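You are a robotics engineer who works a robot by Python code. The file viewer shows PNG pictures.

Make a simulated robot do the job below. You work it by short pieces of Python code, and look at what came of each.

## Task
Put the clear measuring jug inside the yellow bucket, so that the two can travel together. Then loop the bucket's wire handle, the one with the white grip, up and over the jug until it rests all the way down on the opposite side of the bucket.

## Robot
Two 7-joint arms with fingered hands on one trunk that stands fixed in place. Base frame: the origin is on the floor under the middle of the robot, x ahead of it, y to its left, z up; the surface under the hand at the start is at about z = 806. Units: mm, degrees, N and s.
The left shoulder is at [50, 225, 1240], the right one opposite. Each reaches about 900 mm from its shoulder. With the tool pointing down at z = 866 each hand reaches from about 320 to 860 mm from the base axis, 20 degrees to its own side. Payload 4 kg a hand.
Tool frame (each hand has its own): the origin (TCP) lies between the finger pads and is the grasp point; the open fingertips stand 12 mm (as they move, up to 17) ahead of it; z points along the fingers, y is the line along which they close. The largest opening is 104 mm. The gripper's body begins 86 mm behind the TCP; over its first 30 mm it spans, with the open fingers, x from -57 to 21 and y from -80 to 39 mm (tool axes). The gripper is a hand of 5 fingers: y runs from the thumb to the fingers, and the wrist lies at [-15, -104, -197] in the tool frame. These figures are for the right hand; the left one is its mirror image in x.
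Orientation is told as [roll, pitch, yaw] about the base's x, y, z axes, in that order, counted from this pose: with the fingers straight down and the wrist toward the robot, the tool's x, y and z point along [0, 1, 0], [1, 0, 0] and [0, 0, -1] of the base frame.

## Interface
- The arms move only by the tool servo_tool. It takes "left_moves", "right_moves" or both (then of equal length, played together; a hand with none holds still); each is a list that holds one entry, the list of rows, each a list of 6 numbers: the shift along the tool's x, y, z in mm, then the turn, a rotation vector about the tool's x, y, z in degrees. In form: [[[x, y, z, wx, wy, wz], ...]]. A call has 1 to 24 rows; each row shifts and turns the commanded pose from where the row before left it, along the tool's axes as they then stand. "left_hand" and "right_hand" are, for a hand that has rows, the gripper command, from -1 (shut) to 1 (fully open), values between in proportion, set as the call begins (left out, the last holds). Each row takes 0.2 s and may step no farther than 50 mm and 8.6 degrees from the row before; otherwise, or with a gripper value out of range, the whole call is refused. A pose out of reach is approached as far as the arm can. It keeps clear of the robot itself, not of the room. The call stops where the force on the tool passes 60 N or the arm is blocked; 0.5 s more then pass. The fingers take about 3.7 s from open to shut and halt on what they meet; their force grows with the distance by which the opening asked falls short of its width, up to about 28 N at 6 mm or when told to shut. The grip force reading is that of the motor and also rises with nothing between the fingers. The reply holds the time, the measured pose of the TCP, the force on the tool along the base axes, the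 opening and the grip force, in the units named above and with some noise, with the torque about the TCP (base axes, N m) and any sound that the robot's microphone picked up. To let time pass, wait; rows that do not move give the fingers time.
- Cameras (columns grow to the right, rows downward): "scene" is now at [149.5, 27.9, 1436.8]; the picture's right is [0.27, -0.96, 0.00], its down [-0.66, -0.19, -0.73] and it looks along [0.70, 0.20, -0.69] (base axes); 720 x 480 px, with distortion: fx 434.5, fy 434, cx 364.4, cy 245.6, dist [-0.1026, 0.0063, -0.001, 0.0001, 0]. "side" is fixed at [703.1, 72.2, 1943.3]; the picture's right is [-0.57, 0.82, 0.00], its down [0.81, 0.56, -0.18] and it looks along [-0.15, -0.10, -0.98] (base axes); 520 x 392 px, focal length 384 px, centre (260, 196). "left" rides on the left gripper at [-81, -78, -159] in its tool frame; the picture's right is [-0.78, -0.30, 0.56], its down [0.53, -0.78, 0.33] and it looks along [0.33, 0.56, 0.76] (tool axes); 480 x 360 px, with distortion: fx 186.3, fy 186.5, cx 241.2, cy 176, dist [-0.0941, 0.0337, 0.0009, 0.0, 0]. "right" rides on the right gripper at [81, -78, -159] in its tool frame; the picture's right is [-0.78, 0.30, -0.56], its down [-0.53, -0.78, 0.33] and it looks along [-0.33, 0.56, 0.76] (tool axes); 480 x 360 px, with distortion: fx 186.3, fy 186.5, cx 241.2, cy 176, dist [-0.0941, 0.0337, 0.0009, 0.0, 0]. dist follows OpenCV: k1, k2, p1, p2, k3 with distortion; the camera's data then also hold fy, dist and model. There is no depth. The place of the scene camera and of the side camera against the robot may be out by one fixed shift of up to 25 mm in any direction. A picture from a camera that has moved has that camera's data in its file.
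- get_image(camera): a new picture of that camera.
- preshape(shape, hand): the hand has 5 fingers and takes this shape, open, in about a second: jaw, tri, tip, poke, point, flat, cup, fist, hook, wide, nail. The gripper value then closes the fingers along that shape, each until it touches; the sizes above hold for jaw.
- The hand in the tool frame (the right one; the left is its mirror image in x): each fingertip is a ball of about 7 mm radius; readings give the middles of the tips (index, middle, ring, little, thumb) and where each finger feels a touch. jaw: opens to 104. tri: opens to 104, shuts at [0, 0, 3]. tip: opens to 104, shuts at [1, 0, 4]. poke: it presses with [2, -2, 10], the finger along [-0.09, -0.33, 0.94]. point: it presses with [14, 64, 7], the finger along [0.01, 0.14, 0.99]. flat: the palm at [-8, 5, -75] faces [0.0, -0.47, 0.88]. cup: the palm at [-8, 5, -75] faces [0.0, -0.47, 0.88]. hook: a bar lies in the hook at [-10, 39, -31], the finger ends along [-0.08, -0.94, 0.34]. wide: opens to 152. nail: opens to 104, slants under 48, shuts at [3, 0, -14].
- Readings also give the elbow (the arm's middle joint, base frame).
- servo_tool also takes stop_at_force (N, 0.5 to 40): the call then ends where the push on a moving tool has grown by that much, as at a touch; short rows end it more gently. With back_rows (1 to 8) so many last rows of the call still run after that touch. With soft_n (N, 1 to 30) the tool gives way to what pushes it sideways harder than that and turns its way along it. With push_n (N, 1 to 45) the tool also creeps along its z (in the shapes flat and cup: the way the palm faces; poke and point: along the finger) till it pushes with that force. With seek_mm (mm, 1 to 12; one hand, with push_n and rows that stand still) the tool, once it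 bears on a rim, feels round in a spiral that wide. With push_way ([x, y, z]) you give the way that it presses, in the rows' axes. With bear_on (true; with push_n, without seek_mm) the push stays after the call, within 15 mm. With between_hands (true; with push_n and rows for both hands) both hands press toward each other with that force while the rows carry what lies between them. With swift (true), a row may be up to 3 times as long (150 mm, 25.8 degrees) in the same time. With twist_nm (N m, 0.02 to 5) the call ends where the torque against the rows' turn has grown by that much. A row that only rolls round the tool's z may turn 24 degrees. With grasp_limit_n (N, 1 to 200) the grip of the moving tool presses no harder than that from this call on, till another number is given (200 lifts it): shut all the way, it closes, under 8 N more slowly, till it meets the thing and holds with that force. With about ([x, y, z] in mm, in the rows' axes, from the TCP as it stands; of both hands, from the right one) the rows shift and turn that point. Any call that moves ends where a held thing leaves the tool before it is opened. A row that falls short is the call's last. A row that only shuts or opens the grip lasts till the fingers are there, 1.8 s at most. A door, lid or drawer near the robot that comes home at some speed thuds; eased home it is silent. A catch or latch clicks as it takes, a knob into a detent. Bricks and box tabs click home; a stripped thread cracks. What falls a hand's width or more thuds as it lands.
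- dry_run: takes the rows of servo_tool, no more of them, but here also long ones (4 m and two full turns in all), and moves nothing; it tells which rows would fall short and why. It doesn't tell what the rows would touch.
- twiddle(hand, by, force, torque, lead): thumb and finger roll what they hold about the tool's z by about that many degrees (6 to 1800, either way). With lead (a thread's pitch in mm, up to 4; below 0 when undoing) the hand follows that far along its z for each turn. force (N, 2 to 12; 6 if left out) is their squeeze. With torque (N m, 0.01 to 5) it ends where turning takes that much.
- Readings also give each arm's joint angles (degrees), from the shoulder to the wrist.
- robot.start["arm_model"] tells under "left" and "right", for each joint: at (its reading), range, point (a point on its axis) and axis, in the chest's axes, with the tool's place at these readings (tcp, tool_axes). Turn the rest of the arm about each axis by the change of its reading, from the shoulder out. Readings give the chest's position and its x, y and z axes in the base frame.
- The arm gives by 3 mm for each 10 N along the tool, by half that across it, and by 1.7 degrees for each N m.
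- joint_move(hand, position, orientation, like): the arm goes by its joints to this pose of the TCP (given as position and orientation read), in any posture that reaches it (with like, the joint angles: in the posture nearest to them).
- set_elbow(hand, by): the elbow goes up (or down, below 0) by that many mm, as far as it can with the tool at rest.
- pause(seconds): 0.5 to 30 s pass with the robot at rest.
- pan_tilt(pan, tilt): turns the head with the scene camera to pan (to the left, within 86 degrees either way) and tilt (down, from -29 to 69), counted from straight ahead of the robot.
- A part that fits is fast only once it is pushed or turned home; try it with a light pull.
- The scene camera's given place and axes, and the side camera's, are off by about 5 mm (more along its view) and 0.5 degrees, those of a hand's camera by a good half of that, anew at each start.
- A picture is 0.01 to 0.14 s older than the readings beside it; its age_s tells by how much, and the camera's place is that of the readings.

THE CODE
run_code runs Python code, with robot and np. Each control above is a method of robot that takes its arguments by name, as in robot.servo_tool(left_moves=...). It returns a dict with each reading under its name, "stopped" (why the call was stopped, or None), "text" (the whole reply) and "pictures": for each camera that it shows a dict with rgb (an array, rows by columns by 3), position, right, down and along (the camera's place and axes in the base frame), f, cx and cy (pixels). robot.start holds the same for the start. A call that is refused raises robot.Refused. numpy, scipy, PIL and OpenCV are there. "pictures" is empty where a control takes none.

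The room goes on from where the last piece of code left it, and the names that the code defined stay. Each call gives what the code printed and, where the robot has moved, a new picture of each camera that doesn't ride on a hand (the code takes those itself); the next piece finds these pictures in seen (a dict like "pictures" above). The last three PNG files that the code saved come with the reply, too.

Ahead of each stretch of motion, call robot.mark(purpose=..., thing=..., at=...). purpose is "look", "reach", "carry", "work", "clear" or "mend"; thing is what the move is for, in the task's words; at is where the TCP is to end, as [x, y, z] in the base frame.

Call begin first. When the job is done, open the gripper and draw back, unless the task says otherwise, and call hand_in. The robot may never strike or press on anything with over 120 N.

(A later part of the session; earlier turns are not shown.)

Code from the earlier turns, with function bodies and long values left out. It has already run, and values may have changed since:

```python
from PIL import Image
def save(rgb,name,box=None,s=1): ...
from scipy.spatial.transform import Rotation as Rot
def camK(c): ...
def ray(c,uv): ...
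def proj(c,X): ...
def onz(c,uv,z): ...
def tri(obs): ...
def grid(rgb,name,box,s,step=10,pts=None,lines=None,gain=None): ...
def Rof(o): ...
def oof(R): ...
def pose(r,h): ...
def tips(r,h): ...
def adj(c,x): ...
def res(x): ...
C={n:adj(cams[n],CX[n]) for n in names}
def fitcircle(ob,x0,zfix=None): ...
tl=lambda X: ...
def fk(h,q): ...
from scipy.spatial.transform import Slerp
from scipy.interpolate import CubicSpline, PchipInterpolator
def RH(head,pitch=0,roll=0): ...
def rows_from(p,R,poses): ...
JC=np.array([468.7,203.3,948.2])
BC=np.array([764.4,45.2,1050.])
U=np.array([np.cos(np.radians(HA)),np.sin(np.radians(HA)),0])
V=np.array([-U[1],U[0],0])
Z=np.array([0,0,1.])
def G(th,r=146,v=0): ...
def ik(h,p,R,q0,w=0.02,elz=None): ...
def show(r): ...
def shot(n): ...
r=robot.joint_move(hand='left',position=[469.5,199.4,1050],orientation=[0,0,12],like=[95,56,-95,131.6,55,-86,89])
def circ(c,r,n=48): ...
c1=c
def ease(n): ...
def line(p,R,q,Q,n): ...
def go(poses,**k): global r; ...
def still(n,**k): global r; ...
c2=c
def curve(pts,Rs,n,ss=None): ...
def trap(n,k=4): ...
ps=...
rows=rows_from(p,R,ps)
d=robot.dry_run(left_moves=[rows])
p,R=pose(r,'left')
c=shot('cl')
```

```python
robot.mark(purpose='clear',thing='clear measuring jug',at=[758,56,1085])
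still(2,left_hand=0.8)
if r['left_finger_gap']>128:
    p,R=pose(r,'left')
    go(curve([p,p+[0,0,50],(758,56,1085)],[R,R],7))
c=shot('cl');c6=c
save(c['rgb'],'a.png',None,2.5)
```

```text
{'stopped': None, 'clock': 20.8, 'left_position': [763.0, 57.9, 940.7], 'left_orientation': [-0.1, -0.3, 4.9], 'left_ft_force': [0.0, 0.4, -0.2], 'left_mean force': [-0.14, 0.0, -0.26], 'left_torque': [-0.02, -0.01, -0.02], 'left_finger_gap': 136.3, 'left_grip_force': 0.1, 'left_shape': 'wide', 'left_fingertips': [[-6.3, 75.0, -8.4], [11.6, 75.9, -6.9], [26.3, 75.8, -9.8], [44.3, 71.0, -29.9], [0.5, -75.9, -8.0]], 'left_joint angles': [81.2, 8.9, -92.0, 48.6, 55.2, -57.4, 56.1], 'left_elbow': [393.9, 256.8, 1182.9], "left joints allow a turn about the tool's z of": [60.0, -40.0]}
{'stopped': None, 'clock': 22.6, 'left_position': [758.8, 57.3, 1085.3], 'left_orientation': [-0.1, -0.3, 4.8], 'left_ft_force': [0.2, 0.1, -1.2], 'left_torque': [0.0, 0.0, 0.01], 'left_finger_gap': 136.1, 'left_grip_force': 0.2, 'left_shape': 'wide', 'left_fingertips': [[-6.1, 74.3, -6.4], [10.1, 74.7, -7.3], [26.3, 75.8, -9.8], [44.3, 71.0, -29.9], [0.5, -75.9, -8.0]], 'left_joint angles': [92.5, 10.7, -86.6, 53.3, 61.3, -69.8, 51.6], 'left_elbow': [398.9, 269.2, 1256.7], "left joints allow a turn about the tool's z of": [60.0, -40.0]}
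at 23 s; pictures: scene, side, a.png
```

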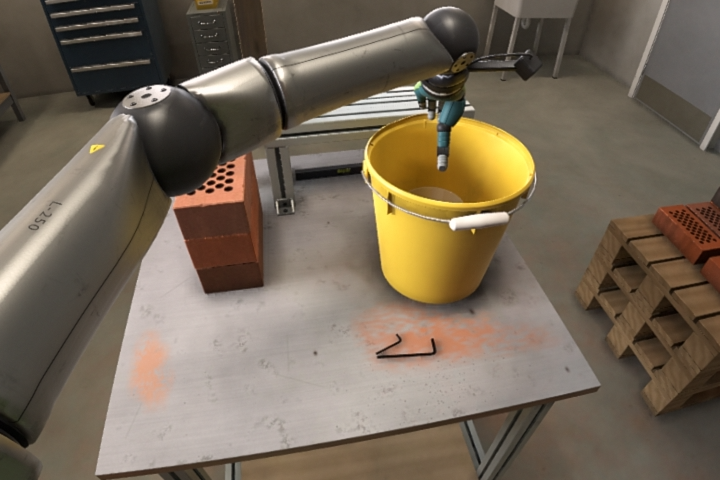

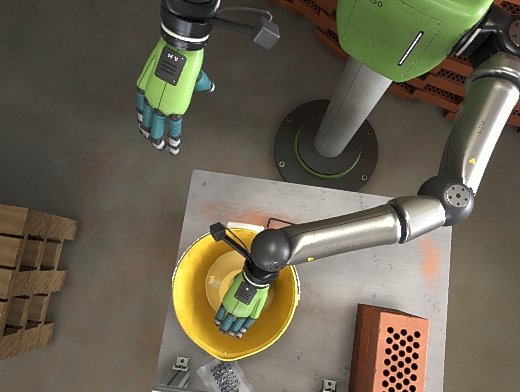

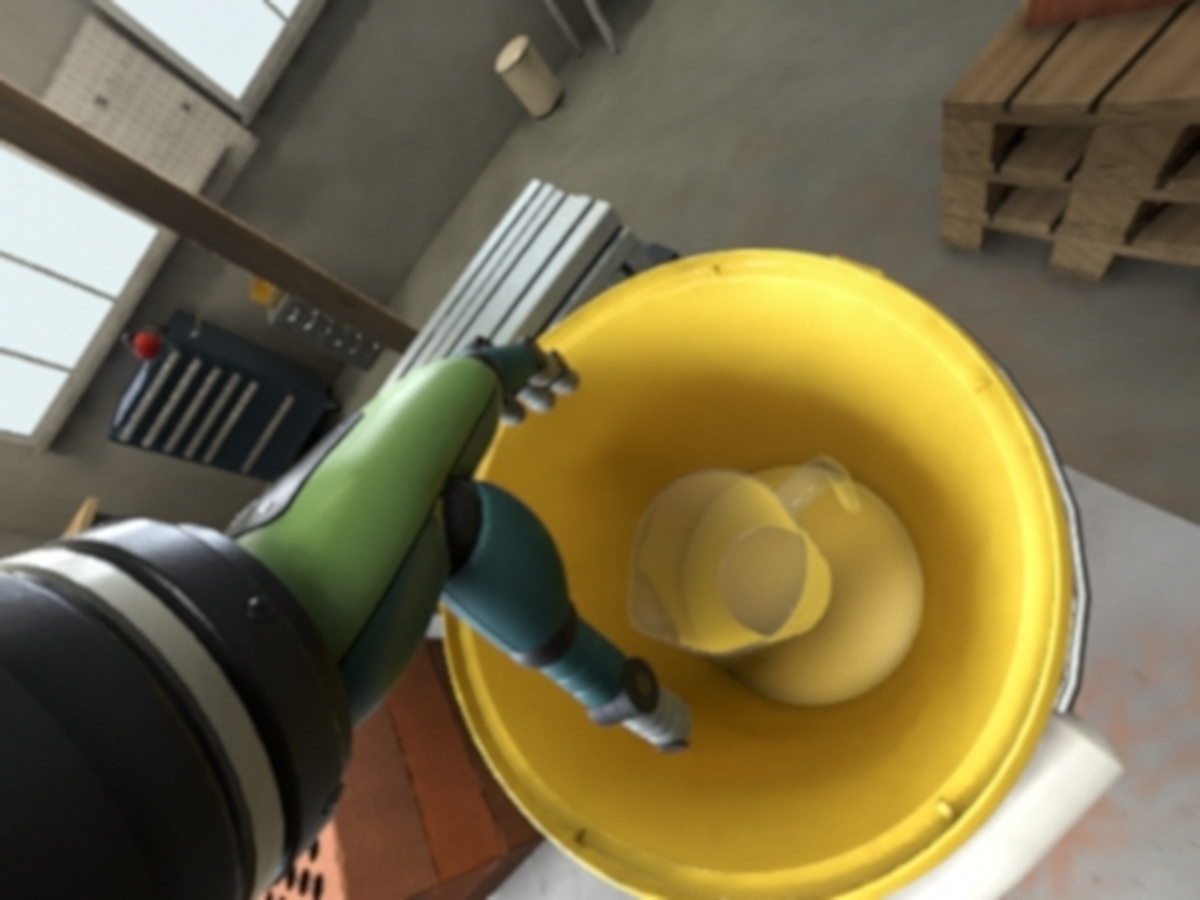

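```python
def W(u,z,v=22): return np.array([BC[0],BC[1],0])+U*u+V*v+Z*z
def uvz(X): X=np.array(X); return np.stack([(X-BC)@U,(X-BC)@V,X[...,2]],-1)
p,R=pose(r,'left');print(uvz(p))
R55=RH(24,55)
pre=W(-166,1072)
ps=curve([p,W(-60,1112,18),W(-125,1132,21),W(-168,1112),pre],[R,RH(11,15),RH(18,35),RH(23,50),R55],14,trap(14,3))
for i,(q,Q) in enumerate(ps):
    gap=max(58,136-28*0.2*(i+1))
    th=uvz(q+Q@[0,-gap/2-7.5,7 if gap<100 else 0]); f=uvz(q+Q@[10,gap/2+7,8 if gap<100 else 0])
    print(i,uvz(q),th,f,round(np.hypot(np.hypot(th[0],th[1])-137,th[2]-1064),1),round(np.hypot(th[0]+146,th[2]-1044),1))
rows=rows_from(p,R,ps);print(np.linalg.norm(np.array(rows)[:,3:],axis=1))
print(robot.dry_run(left_moves=[rows])['text'])
grid(c['rgb'],'a.png',(160,80,480,360),3.5,step=20,pts=proj(c,np.vstack([circ([764.4,45.2,1066],140),BC-V*146,[653,-57,1043],[653,-57,1043]-U*9])))
```

```text
[   0.4   13.3 1085.3]
0 [  -3.1   13.7 1087.1] [ -70.8   40.2 1085.6] [  67.7   -3.4 1088.6] 59.6 86.0
1 [ -12.6   14.5 1091.8] [ -78.    38.9 1087.5] [  55.8   -0.3 1096.1] 55.1 80.7
2 [ -28.2   15.8 1099. ] [ -91.1   37.3 1090.5] [  37.6    3.9 1107.6] 46.8 71.9
3 [ -46.3   17.1 1106.8] [-106.5   35.5 1093.7] [  16.3    8.4 1119.7] 38.6 63.5
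4 [ -64.8   18.3 1113.8] [-121.7   33.7 1096.3] [  -5.7   12.7 1131.1] 34.1 57.7
5 [ -83.7   19.3 1121.5] [-136.6   31.7 1099.2] [ -29.    16.8 1143.6] 35.3 56.0
6 [-102.8   20.2 1128.3] [-147.9   29.1 1095.8] [ -49.3   19.9 1147.4] 34.7 51.8
7 [-121.6   20.9 1131.9] [-161.3   27.2 1096.4] [ -72.6   23.2 1154.6] 41.9 54.6
8 [-143.1   21.5 1128.8] [-176.8   25.7 1091. ] [ -99.    26.2 1154.8] 49.7 56.2
9 [-163.7   21.9 1118.9] [-191.2   24.3 1079.7] [-124.7   28.6 1147.4] 57.9 57.6
10 [-168.    22.  1106.1] [-190.6   23.3 1066.9] [-133.4   30.  1135.4] 55.1 50.2
11 [-167.5   22.  1089.4] [-187.    23.  1051.7] [-135.8   30.4 1117.8] 52.8 41.7
12 [-166.5   22.  1076.9] [-183.5   22.8 1041. ] [-137.2   30.6 1103.7] 53.1 37.6
13 [-166.   22. 1072.] [-181.2   22.7 1038.1] [-138.4   30.8 1096.9] 52.4 35.7
[1.  2.5 4.1 4.8 5.1 6.2 6.2 6.2 6.5 6.6 4.9 2.2 1.3 0.5]
every row is in reach
left fingertips at the last pose, as now bent (base frame): [[643.0, -1.0, 1137.0], [636.0, 14.0, 1137.0], [628.0, 28.0, 1140.0], [603.0, 36.0, 1147.0], [561.0, -31.0, 1014.0]]
at 23 s; pictures: scene, side, a.png
```

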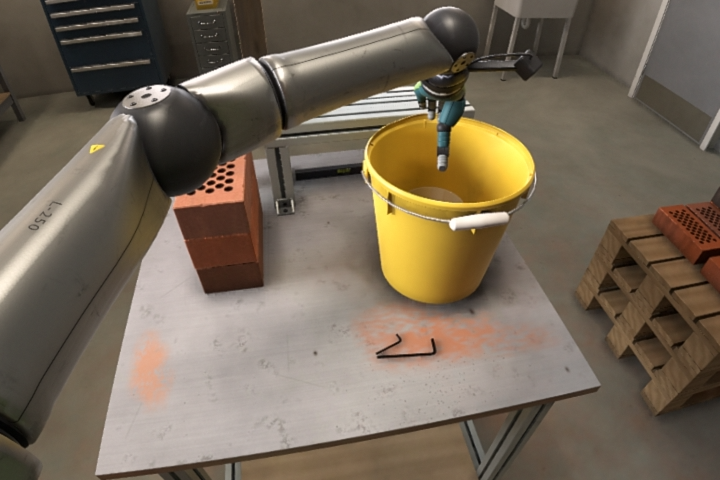

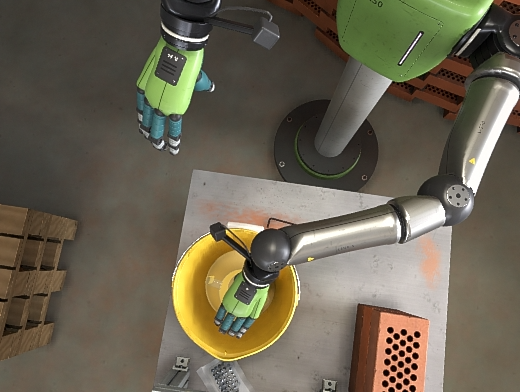

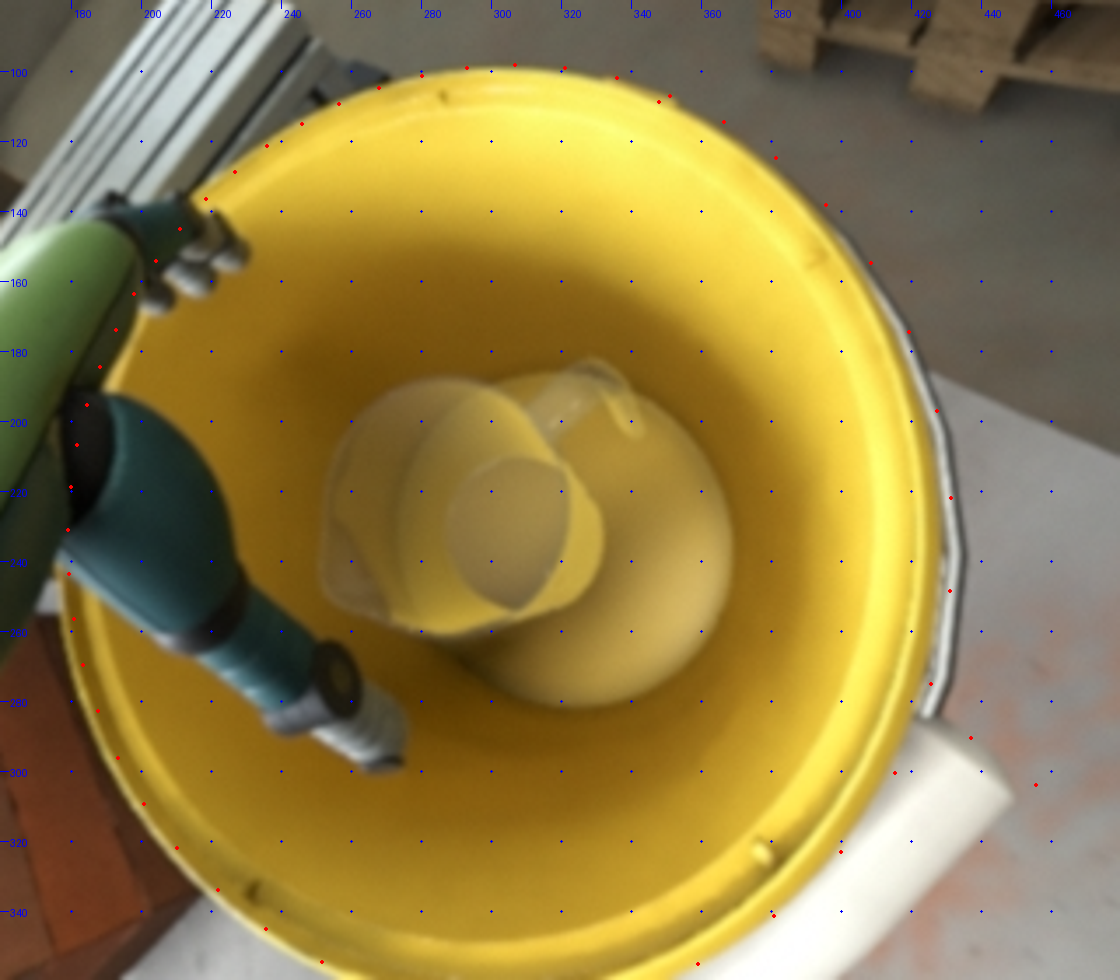

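```python
robot.mark(purpose='reach',thing="bucket's wire handle with the white grip",at=W(-133,1048).tolist())
go(ps,left_hand=58/76-1)
c=shot('cl');c7=c;s7=shot('sc');d7=shot('sd');r7=shot('cr')
print(uvz(tips(r,'left')))
GL=np.array([614.3,18.4,1044.3]);GR=np.array([653,-57,1043.])
def ring(cn,rad=9): return [cn+rad*(U*np.cos(a)+Z*np.sin(a)) for a in np.linspace(0,2*np.pi,16,endpoint=False)]
PT=np.vstack([circ([764.4,45.2,1066],140),ring(GL),ring(GR),tips(r,'left')])
grid(c['rgb'],'a.png',(170,90,400,270),5.5,pts=proj(c,PT))
grid(r7['rgb'],'b.png',(70,120,190,230),8,pts=proj(r7,PT))
```

```text
{'stopped': None, 'clock': 25.7, 'left_position': [608.4, -11.6, 1072.2], 'left_orientation': [0.0, -54.9, 24.1], 'left_ft_force': [-0.2, 0.5, -0.3], 'left_torque': [0.02, -0.02, 0.02], 'left_finger_gap': 58.2, 'left_grip_force': 0.1, 'left_shape': 'wide', 'left_fingertips': [[-5.8, 35.7, 4.2], [11.4, 35.7, 3.6], [27.5, 36.8, -0.3], [41.5, 39.5, -12.9], [0.0, -36.7, 2.5]], 'left_joint angles': [95.8, -1.5, -119.9, 95.2, 17.1, -115.1, 122.8], 'left_elbow': [400.4, 198.2, 1266.6], "left joints allow a turn about the tool's z of": [110.0, -40.0]}
[[-141.2   12.2 1099. ]
 [-141.    29.4 1099.3]
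 [-142.8   45.6 1102.5]
 [-151.    60.  1111.9]
 [-184.    19.9 1040.7]]
at 26 s; pictures: scene, side, a.png, b.png
```

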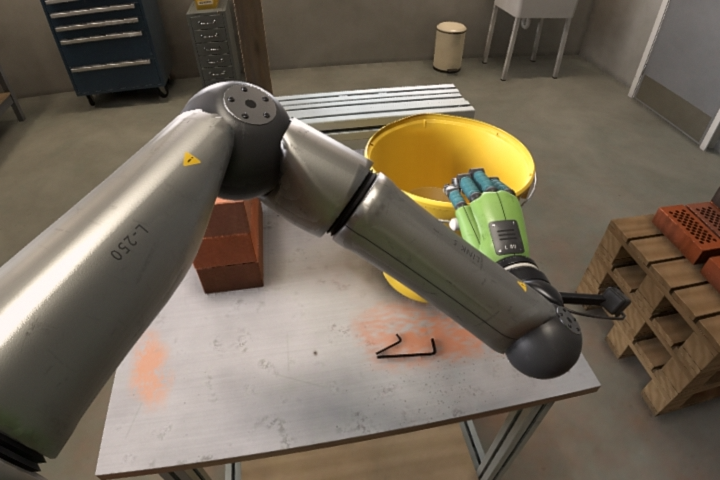

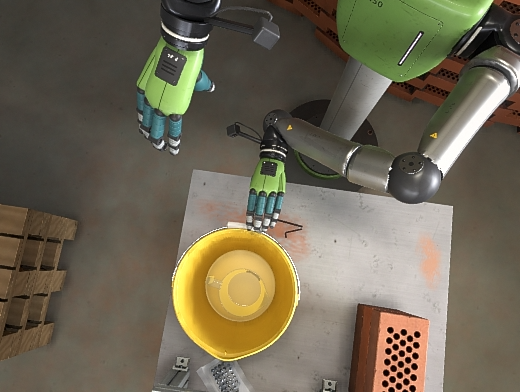

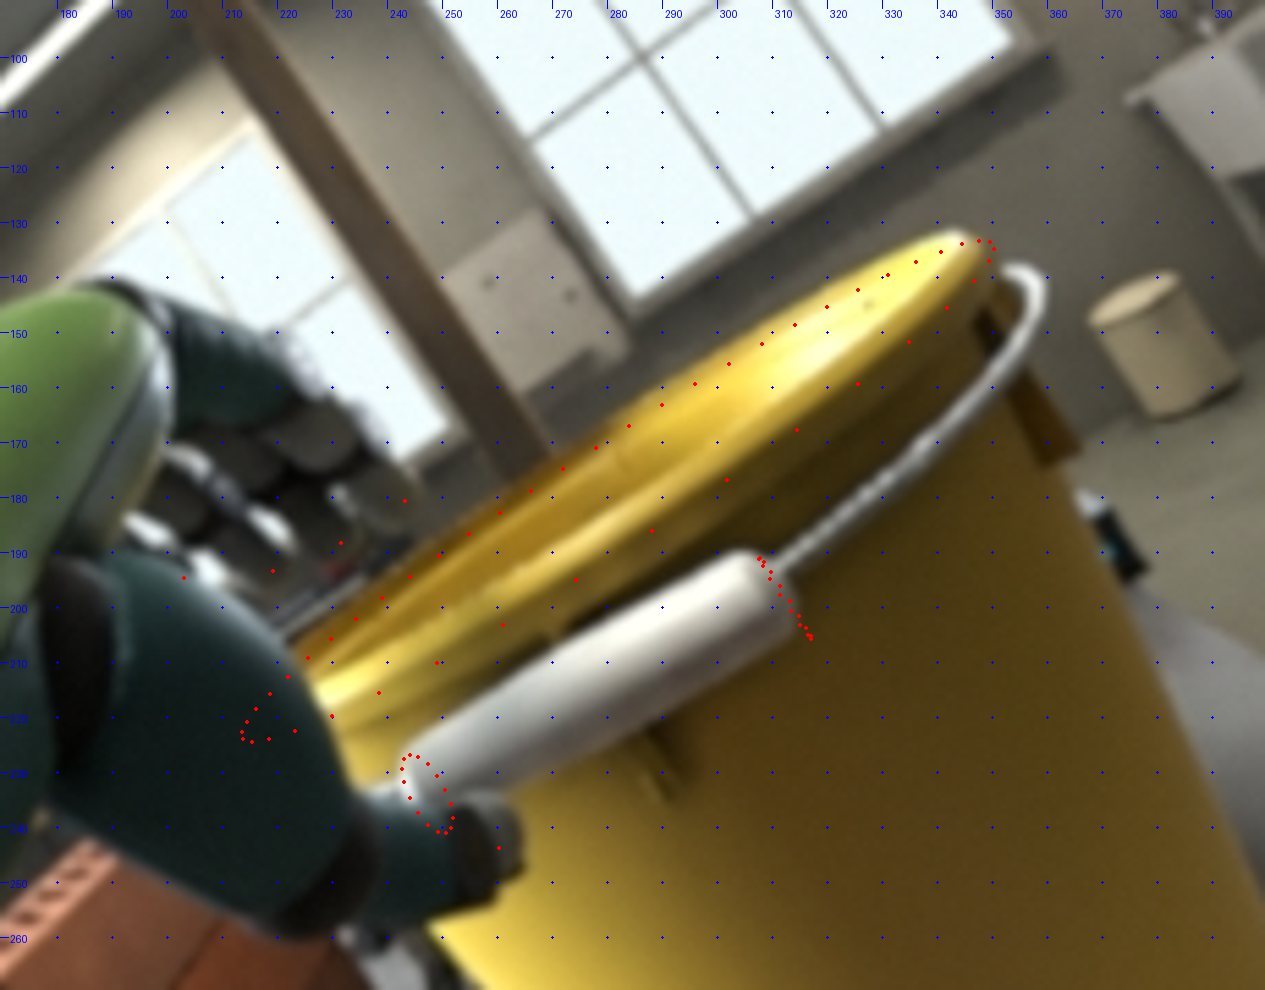

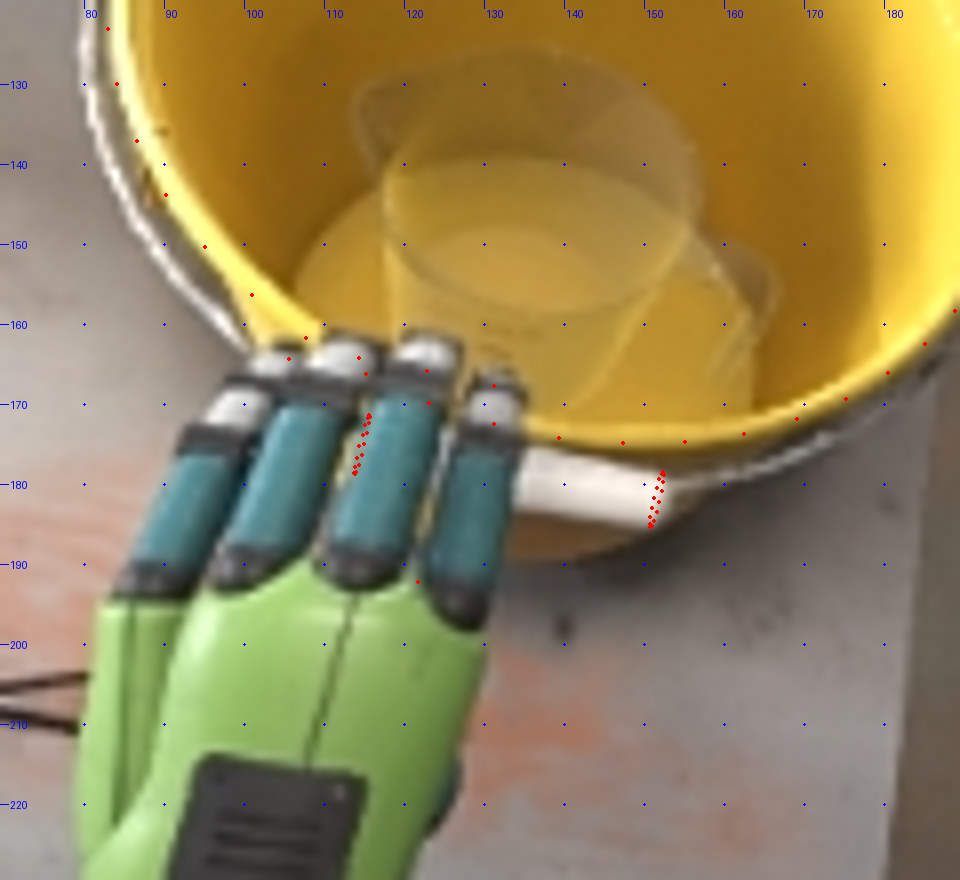

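```python
TH=np.array([0,-36.7,2.5])
def at_thumb(u,z,R,v=21): return W(u,z,v)-R@TH
p,R=pose(r,'left')
R54=RH(23,54)
go(curve([p,at_thumb(-169,1027,R54),at_thumb(-151.5,1022,R54)],[R,R54],5))
print(uvz(tips(r,'left')))
R51=RH(23,51)
robot.mark(purpose='work',thing="bucket's wire handle with the white grip",at=at_thumb(-147,1086,R51).tolist())
p,R=pose(r,'left')
ps=curve([p,at_thumb(-151.5,1045,R54),at_thumb(-151,1068,RH(23,52)),at_thumb(-147,1086,R51)],[R,R54,RH(23,52),R51],13,np.arange(1,14)/13)
d=robot.dry_run(left_moves=[rows_from(p,R,ps)]);print(d['text'])
if 'every row is in reach' in d['text']: go(ps,stop_at_force=3)
def look():
    global c,rr
    c=shot('cl');rr=shot('cr');print(uvz(tips(r,'left')))
    PT=np.vstack([circ([764.4,45.2,1066],140),[G(t,146,-42.5) for t in range(0,181,5)],tips(r,'left')])
    grid(c['rgb'],'a.png',(150,90,420,320),4.5,pts=proj(c,PT))
    grid(rr['rgb'],'b.png',(60,40,220,210),6,pts=proj(rr,PT))
look()
```

```text
{'stopped': None, 'clock': 27.1, 'left_position': [635.5, 3.8, 1053.1], 'left_orientation': [0.4, -54.0, 22.8], 'left_ft_force': [-0.9, -0.8, -0.6], 'left_torque': [0.0, -0.04, 0.04], 'left_finger_gap': 58.2, 'left_grip_force': 0.0, 'left_shape': 'wide', 'left_fingertips': [[-5.8, 35.7, 4.2], [11.4, 35.7, 3.6], [27.5, 36.8, -0.3], [41.5, 39.5, -12.9], [0.0, -36.7, 2.5]], 'left_joint angles': [94.1, 1.0, -121.4, 91.9, 14.5, -109.0, 122.8], 'left_elbow': [400.9, 215.0, 1256.3], "left joints allow a turn about the tool's z of": [110.0, -50.0]}
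[[-109.8   13.3 1079.5]
 [-109.3   30.5 1079.9]
 [-110.8   46.7 1083.2]
 [-118.5   61.2 1092.8]
 [-153.3   22.  1021.9]]
every row is in reach
left fingertips at the last pose, as now bent (base frame): [[669.0, 12.0, 1141.0], [663.0, 27.0, 1141.0], [654.0, 41.0, 1145.0], [640.0, 52.0, 1154.0], [624.0, -1.0, 1085.0]]
{'stopped': None, 'clock': 30.2, 'left_position': [642.2, 7.8, 1116.0], 'left_orientation': [0.2, -51.2, 22.4], 'left_ft_force': [-0.3, 0.0, 0.3], 'left_torque': [0.0, 0.03, -0.01], 'left_finger_gap': 57.1, 'left_grip_force': 0.1, 'left_shape': 'wide', 'left_fingertips': [[-5.8, 35.7, 4.2], [11.4, 35.7, 3.6], [27.5, 36.8, -0.3], [41.5, 39.5, -12.9], [0.0, -36.2, 3.1]], 'left_touch': [None, None, None, None, [0.8, -29.2, 0.6]], 'left_joint angles': [101.2, 4.2, -116.1, 95.3, 20.1, -106.1, 117.4], 'left_elbow': [392.7, 232.8, 1300.0], "left joints allow a turn about the tool's z of": [100.0, -60.0]}
[[-100.8   13.6 1141.2]
 [-100.1   30.8 1141.6]
 [-101.3   47.  1144.9]
 [-108.4   61.6 1155. ]
 [-146.2   22.8 1085.8]]
at 30 s; pictures: scene, side, a.png, b.png
```

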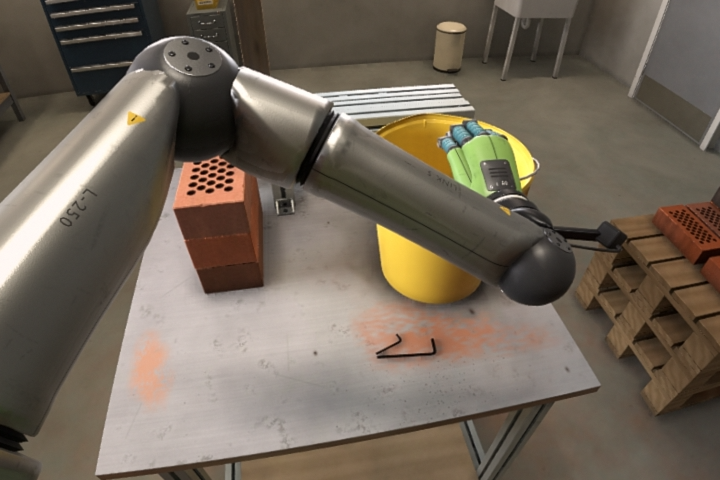

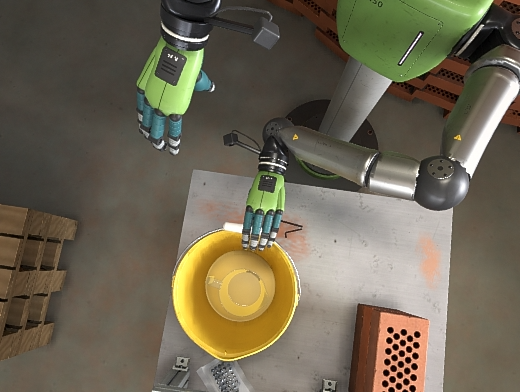

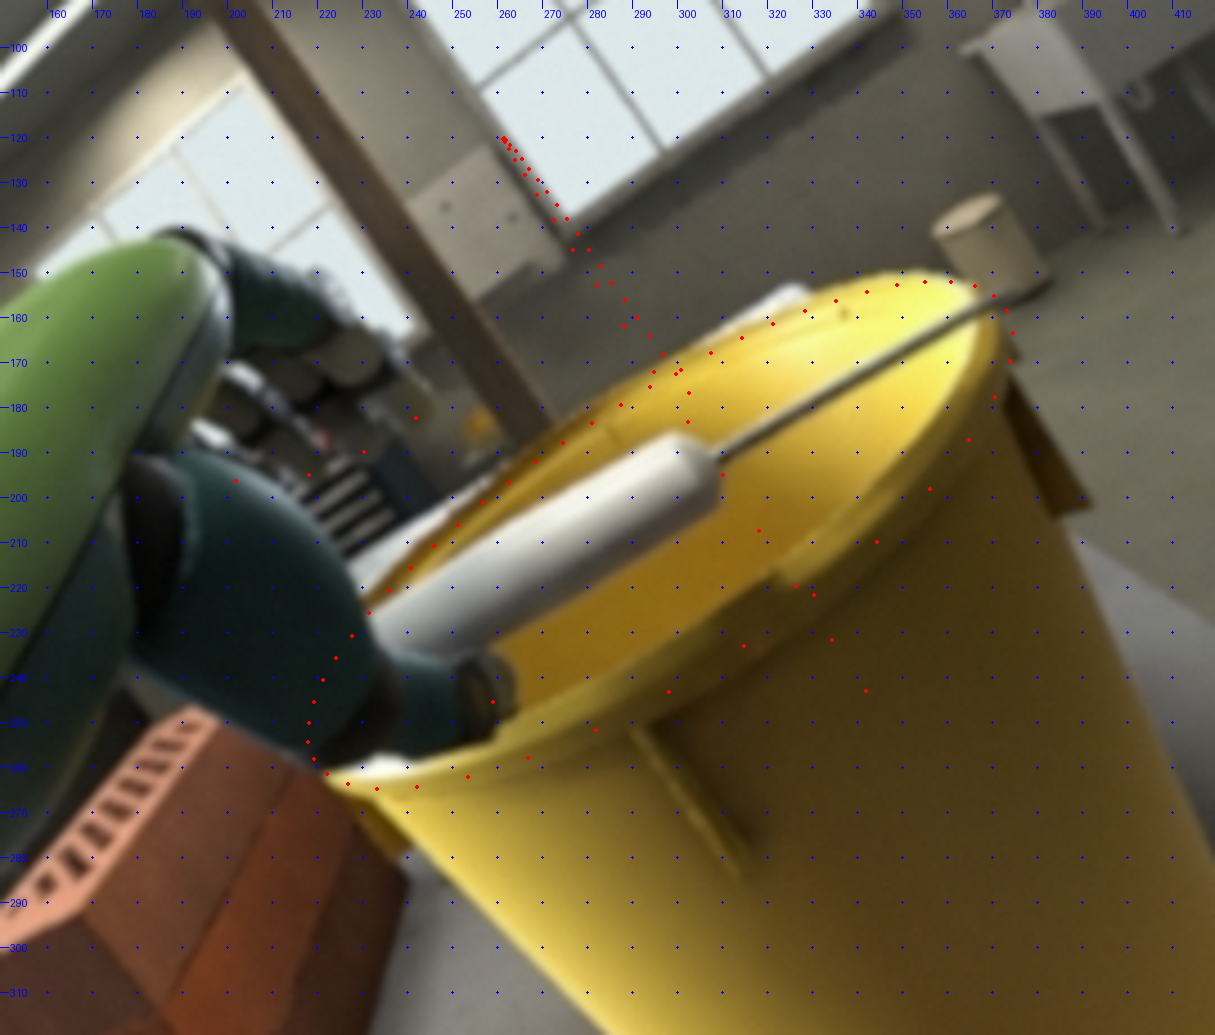

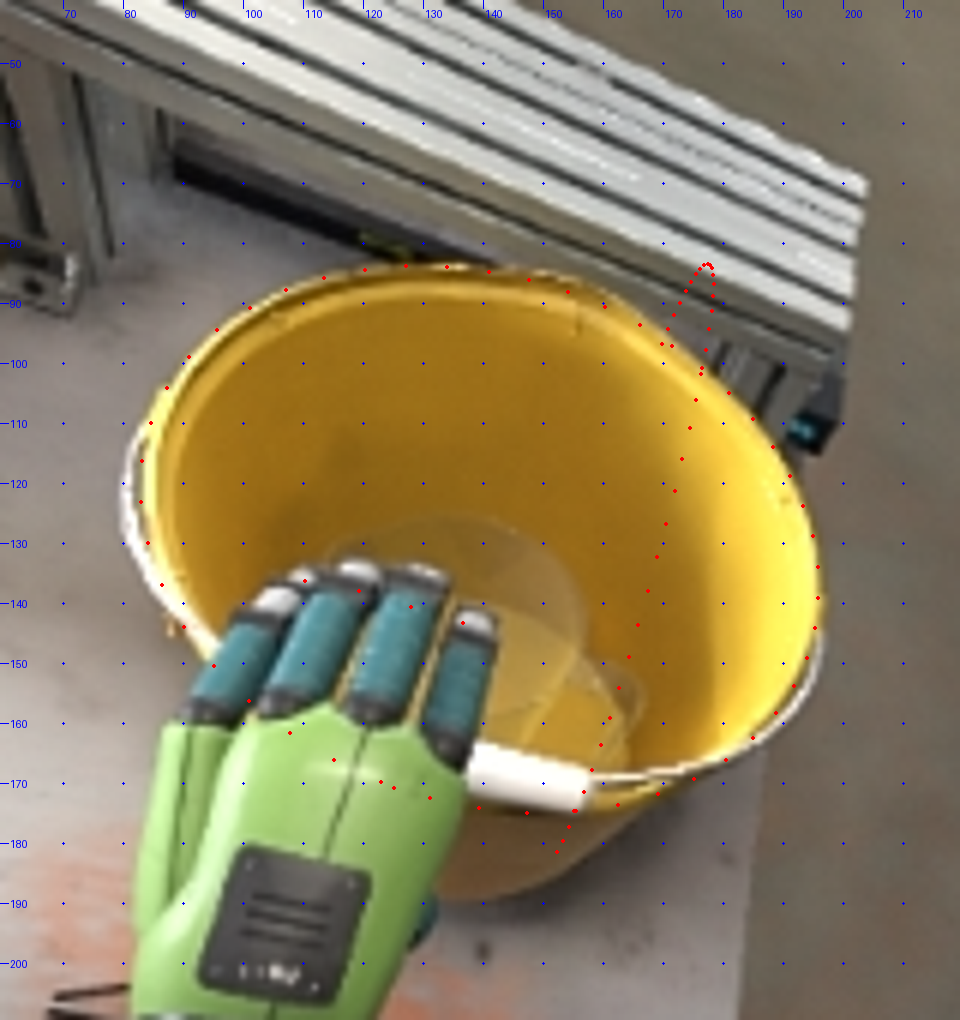

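```python
d8=shot('sd');s8=shot('sc');c8=c;r8=rr
X,e=tri([(c8,(304.5,193.5)),(r8,(156.8,170)),(d8,(223.3,226.5))]);print(uvz(X),e)
X0,e=tri([(c7,(310,197)),(r7,(152.3,182)),(C['sd'],(227,225)),(C['sc'],(506,217)),(c6,(433,287))]);print(uvz(X0),e)
X0,e=tri([(c7,(246.5,232)),(C['sc'],(452,224)),(C['sd'],(263,229.5)),(C['cr'],(115,175.5)),(C['cl'],(399,108.5)),(c1,(370.3,31.5))]);print(uvz(X0),e)
HP=[BC+V*s*147+Z*dz for s in(1,-1) for dz in(0,10)]
a=grid(d8['rgb'],None,(160,210,320,320),6,pts=proj(d8,HP));a.save('a.png')
im=Image.new('RGB',(1440,960))
for i,(cc,bx) in enumerate([(C['sc'],(345,150,385,190)),(c1,(220,45,260,85)),(r8,(65,90,105,130)),(C['cr'],(65,90,105,130)),(c7,(325,115,365,155)),(c8,(345,135,385,175))]):
    im.paste(grid(cc['rgb'],None,bx,12,pts=proj(cc,HP)),(480*(i%3),480*(i//3)))
im.save('b.png')
```

```text
[-134.6  -41.1 1103.2] [array([ 1.9, -1.3]), array([-0.1, -0.2]), array([ 0.8, -0.1])]
[-144.3  -41.6 1044. ] [array([1.7, 0. ]), array([-0.5, -0.5]), array([-0.2, -0.1]), array([-0.3, -0.4]), array([2.4, 1.9])]
[-146.7   43.2 1045.4] [array([0.3, 1.2]), array([ 0. , -0.4]), array([-0.5, -0.5]), array([-0.2, -0.3]), array([0.5, 0.1]), array([-1.6, -0.2])]
at 30 s; pictures: a.png, b.png
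```

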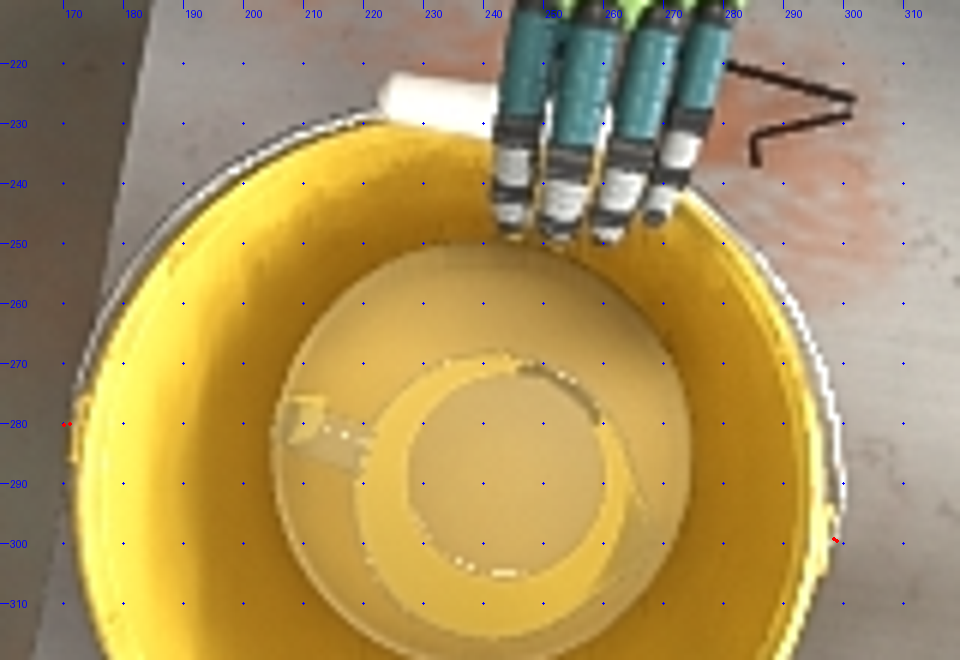

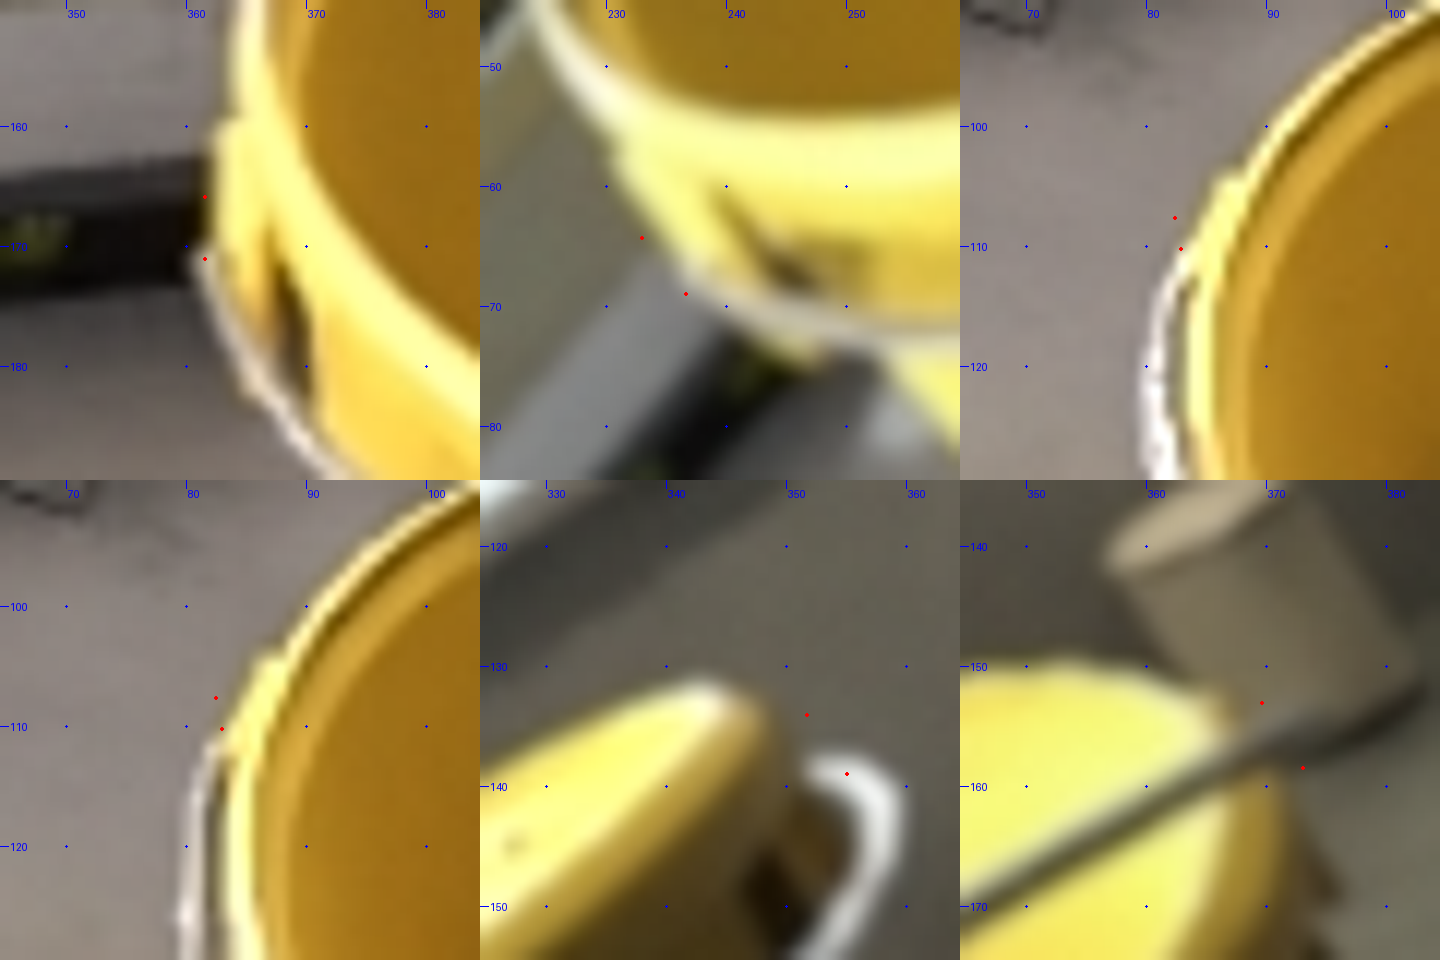

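```python
p,R=pose(r,'left')
g0=R.T@(G(21.5,147,21)-p);print(g0)
fy=PchipInterpolator([21.5,32,45,62,180],[g0[1],-14,-5,3,3]);fz=PchipInterpolator([21.5,31,45,62,180],[g0[2],-21,-26,-26,-25])
fp=PchipInterpolator([21.5,90,180],[51.2,41,43]);fh=PchipInterpolator([21.5,180],[22.5,22])
def arc(th):
    Q=RH(float(fh(th)),float(fp(th)));return G(th,147,21)-Q@np.array([0,fy(th),fz(th)]),Q
ths=21.5+(108-21.5)*trap(19,2.5)
ps=[arc(t) for t in ths]
for t,(q,Q) in list(zip(ths,ps))[:6]: print(round(t,1),uvz(q),uvz(q+Q@TH))
ps2=[arc(t) for t in (120,135,145,153,156)]
d=robot.dry_run(left_moves=[rows_from(p,R,ps+ps2)]);print(d['text'])
if 'every row is in reach' in d['text']:
    robot.mark(purpose='work',thing="bucket's wire handle with the white grip",at=ps[-1][0].tolist())
    go(ps,left_hand=10/76-1,grasp_limit_n=8)
    look()
```

```text
[ -1.1 -16.2  -0.8]
22.7 [-122.1   20.  1116.6] [-143.3   21.6 1086.6]
26.0 [-112.1   19.6 1118.2] [-133.6   21.1 1088.4]
31.2 [-100.5   19.2 1123.1] [-122.6   20.8 1093.7]
36.4 [ -92.9   19.2 1129.7] [-115.6   20.8 1100.8]
41.5 [ -86.3   19.3 1135.3] [-109.5   21.  1106.8]
46.7 [ -79.5   19.4 1141.7] [-103.2   21.2 1113.6]
every row is in reach
left fingertips at the last pose, as now bent (base frame): [[919.0, 136.0, 1108.0], [912.0, 152.0, 1108.0], [904.0, 166.0, 1112.0], [892.0, 177.0, 1123.0], [866.0, 121.0, 1061.0]]
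{'stopped': None, 'clock': 34.4, 'left_position': [809.3, 89.7, 1167.9], 'left_orientation': [-0.1, -40.6, 22.6], 'left_ft_force': [0.3, -1.4, -1.1], 'left_torque': [0.01, 0.0, -0.01], 'left_finger_gap': 8.4, 'left_grip_force': 0.0, 'left_shape': 'wide', 'left_fingertips': [[-5.3, 12.3, 3.8], [11.1, 12.1, 3.7], [28.3, 11.9, 1.1], [41.7, 14.0, -11.3], [-0.3, -13.4, 3.2]], 'left_joint angles': [101.9, 9.6, -110.2, 64.4, 28.4, -71.8, 97.5], 'left_elbow': [391.4, 263.4, 1304.0], "left joints allow a turn about the tool's z of": [60.0, -50.0]}
[[  71.5   13.6 1173. ]
 [  72.4   29.9 1173. ]
 [  71.8   47.2 1174.8]
 [  66.3   61.1 1185.5]
 [  52.    19.9 1156.8]]
at 34 s; pictures: scene, side, a.png, b.png
```

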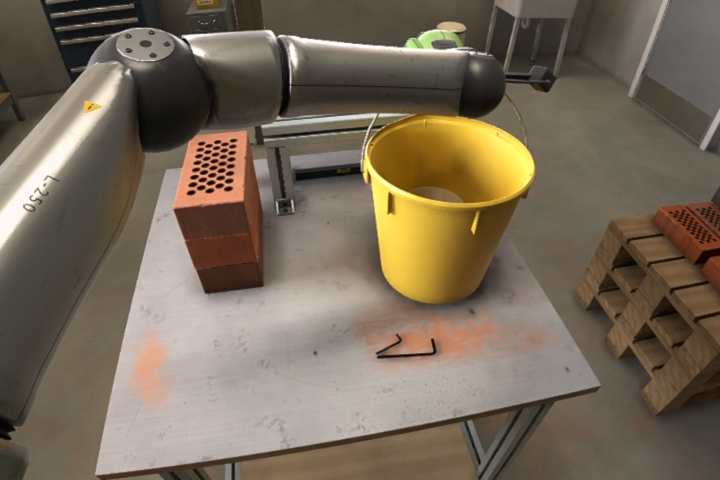

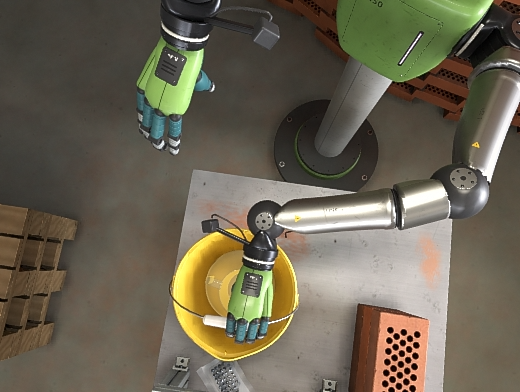

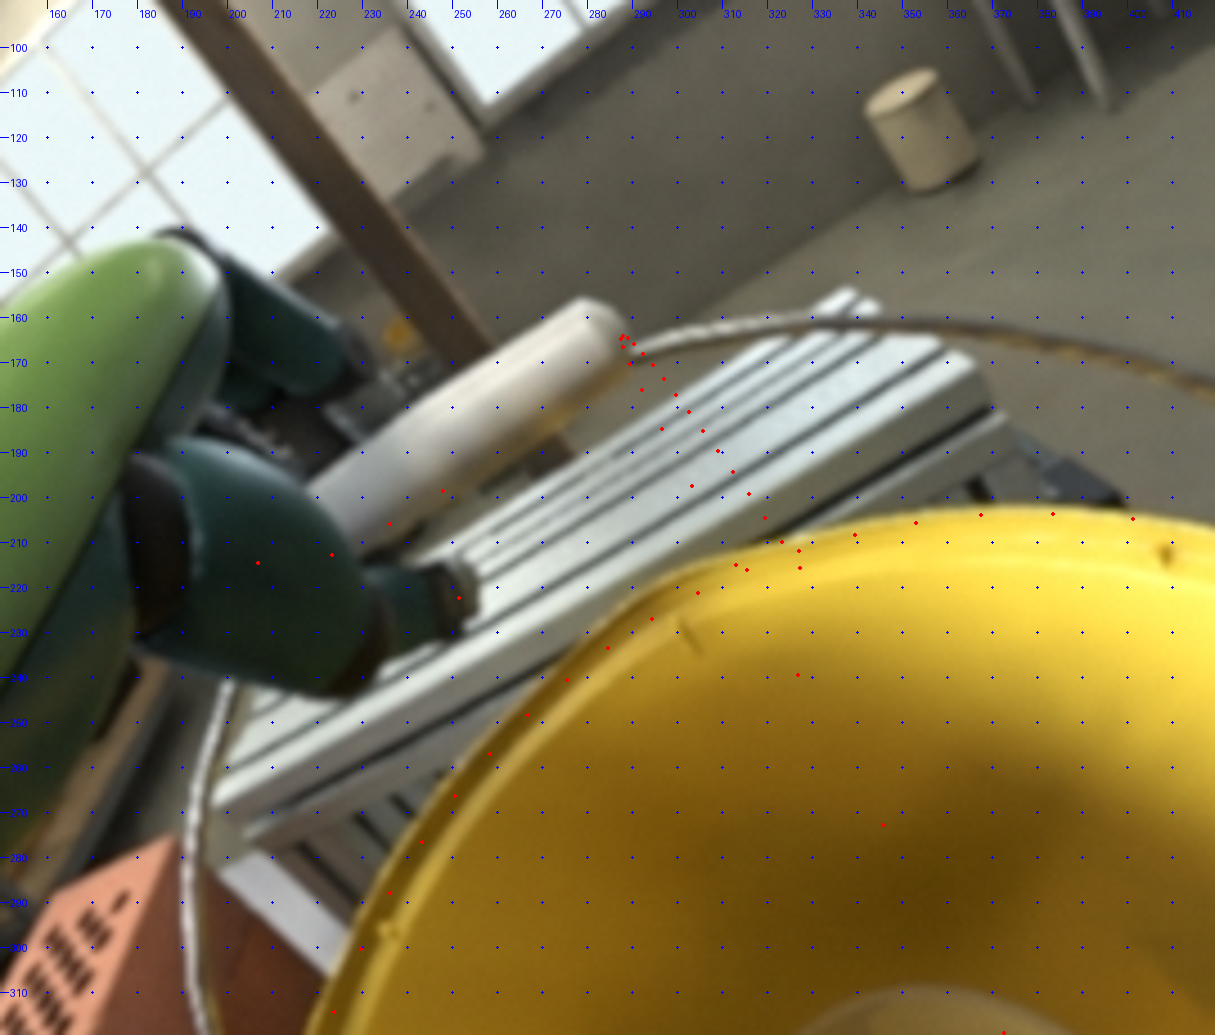

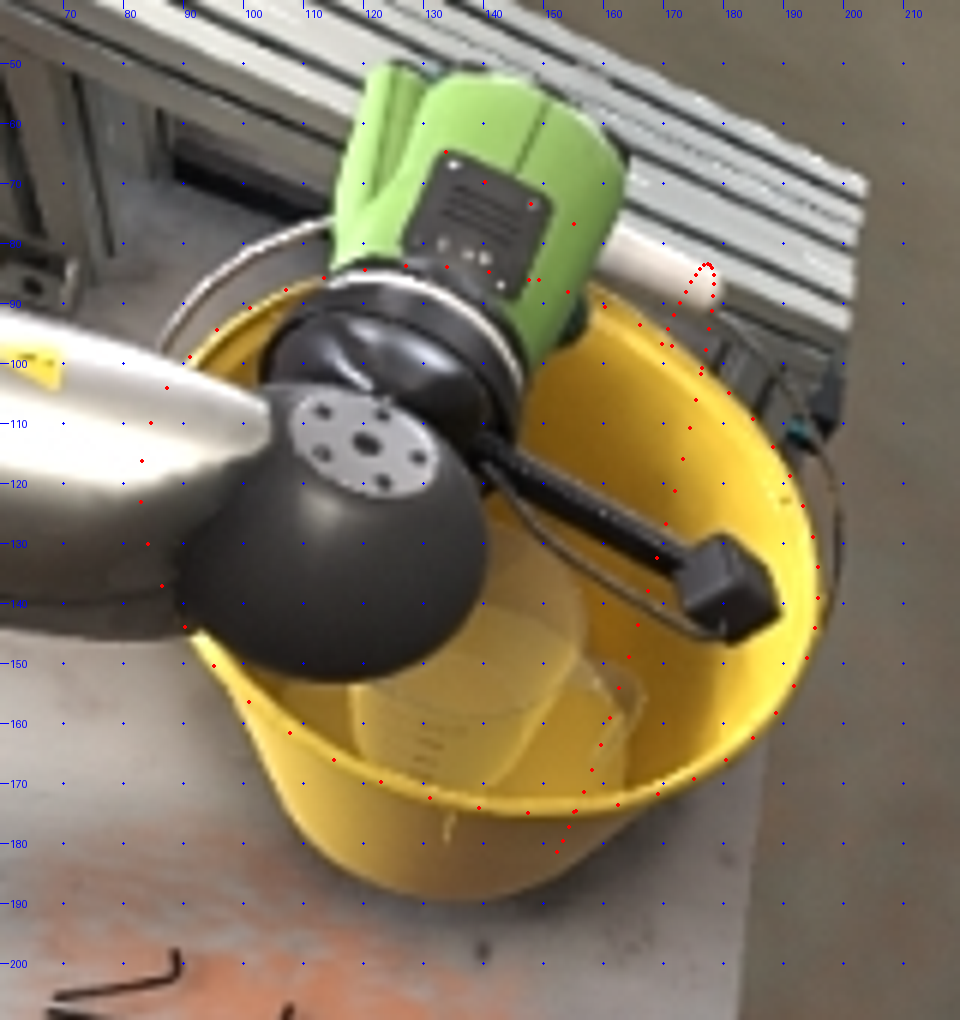

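```python
d9=shot('sd');c9=c;r9=rr
X,e=tri([(c9,(284,163.5)),(r9,(178.3,87.5)),(d9,(203.3,320))]);g=uvz(X);print(g,e,np.hypot(g[0],g[2]-1050),np.degrees(np.arctan2(g[2]-1050,-g[0])))
p,R=pose(r,'left');print(R.T@(X+V*62-p))
grid(d9['rgb'],'a.png',(160,260,310,380),7,pts=proj(d9,[X]))
for t in (145,150,152,154):
    q,Q=arc(t);print(t,uvz(q),uvz(q+Q@[0,-13.4,3.2]),uvz(q+Q@[0,-24,3.2]),uvz(q+Q@[0,-34,-16]),uvz(q+Q@[11,12,3.7]),uvz(q+Q@[15,-105,-198]),uvz(q+Q@[-81,-78,-159]))
print([uvz(onz(C['sd'],uv,1069)) for uv in [(226,360.5),(235,359),(245,356.3),(255,353)]])
```

```text
[  54.2  -41.2 1188.1] [array([ 1.5, -0.6]), array([-0.1, -0.3]), array([ 0.6, -0.2])] 148.34433237987565 111.42672494058269
[  0.6   8.6 -19.2]
145 [ 135.    19.9 1113.2] [ 127.1   20.5 1102. ] [ 119.2   21.1 1094.9] [  99.    22.7 1102.7] [ 147.3   29.9 1118.4] [ -73.    51.2 1192.1] [ -34.6  -48.1 1180.8]
150 [ 141.9   19.9 1102.5] [ 134.    20.5 1091.2] [ 126.1   21.1 1084.2] [ 106.    22.7 1091.9] [ 154.2   29.9 1107.7] [ -66.2   51.3 1180.9] [ -27.8  -48.  1169.6]
152 [ 144.4   19.8 1098. ] [ 136.5   20.5 1086.7] [ 128.6   21.1 1079.7] [ 108.5   22.7 1087.4] [ 156.6   29.9 1103.3] [ -63.8   51.3 1176.2] [ -25.4  -48.  1165. ]
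154 [ 146.7   19.8 1093.5] [ 138.9   20.5 1082.2] [ 131.    21.1 1075.1] [ 110.8   22.7 1082.8] [ 159.    29.9 1098.7] [ -61.6   51.4 1171.4] [ -23.2  -48.  1160.3]
[array([ 148.7,    6. , 1069. ]), array([ 142.8,   24.8, 1069. ]), array([ 134.3,   45.4, 1069. ]), array([ 124.4,   65.8, 1069. ])]
at 34 s; pictures: a.png
```

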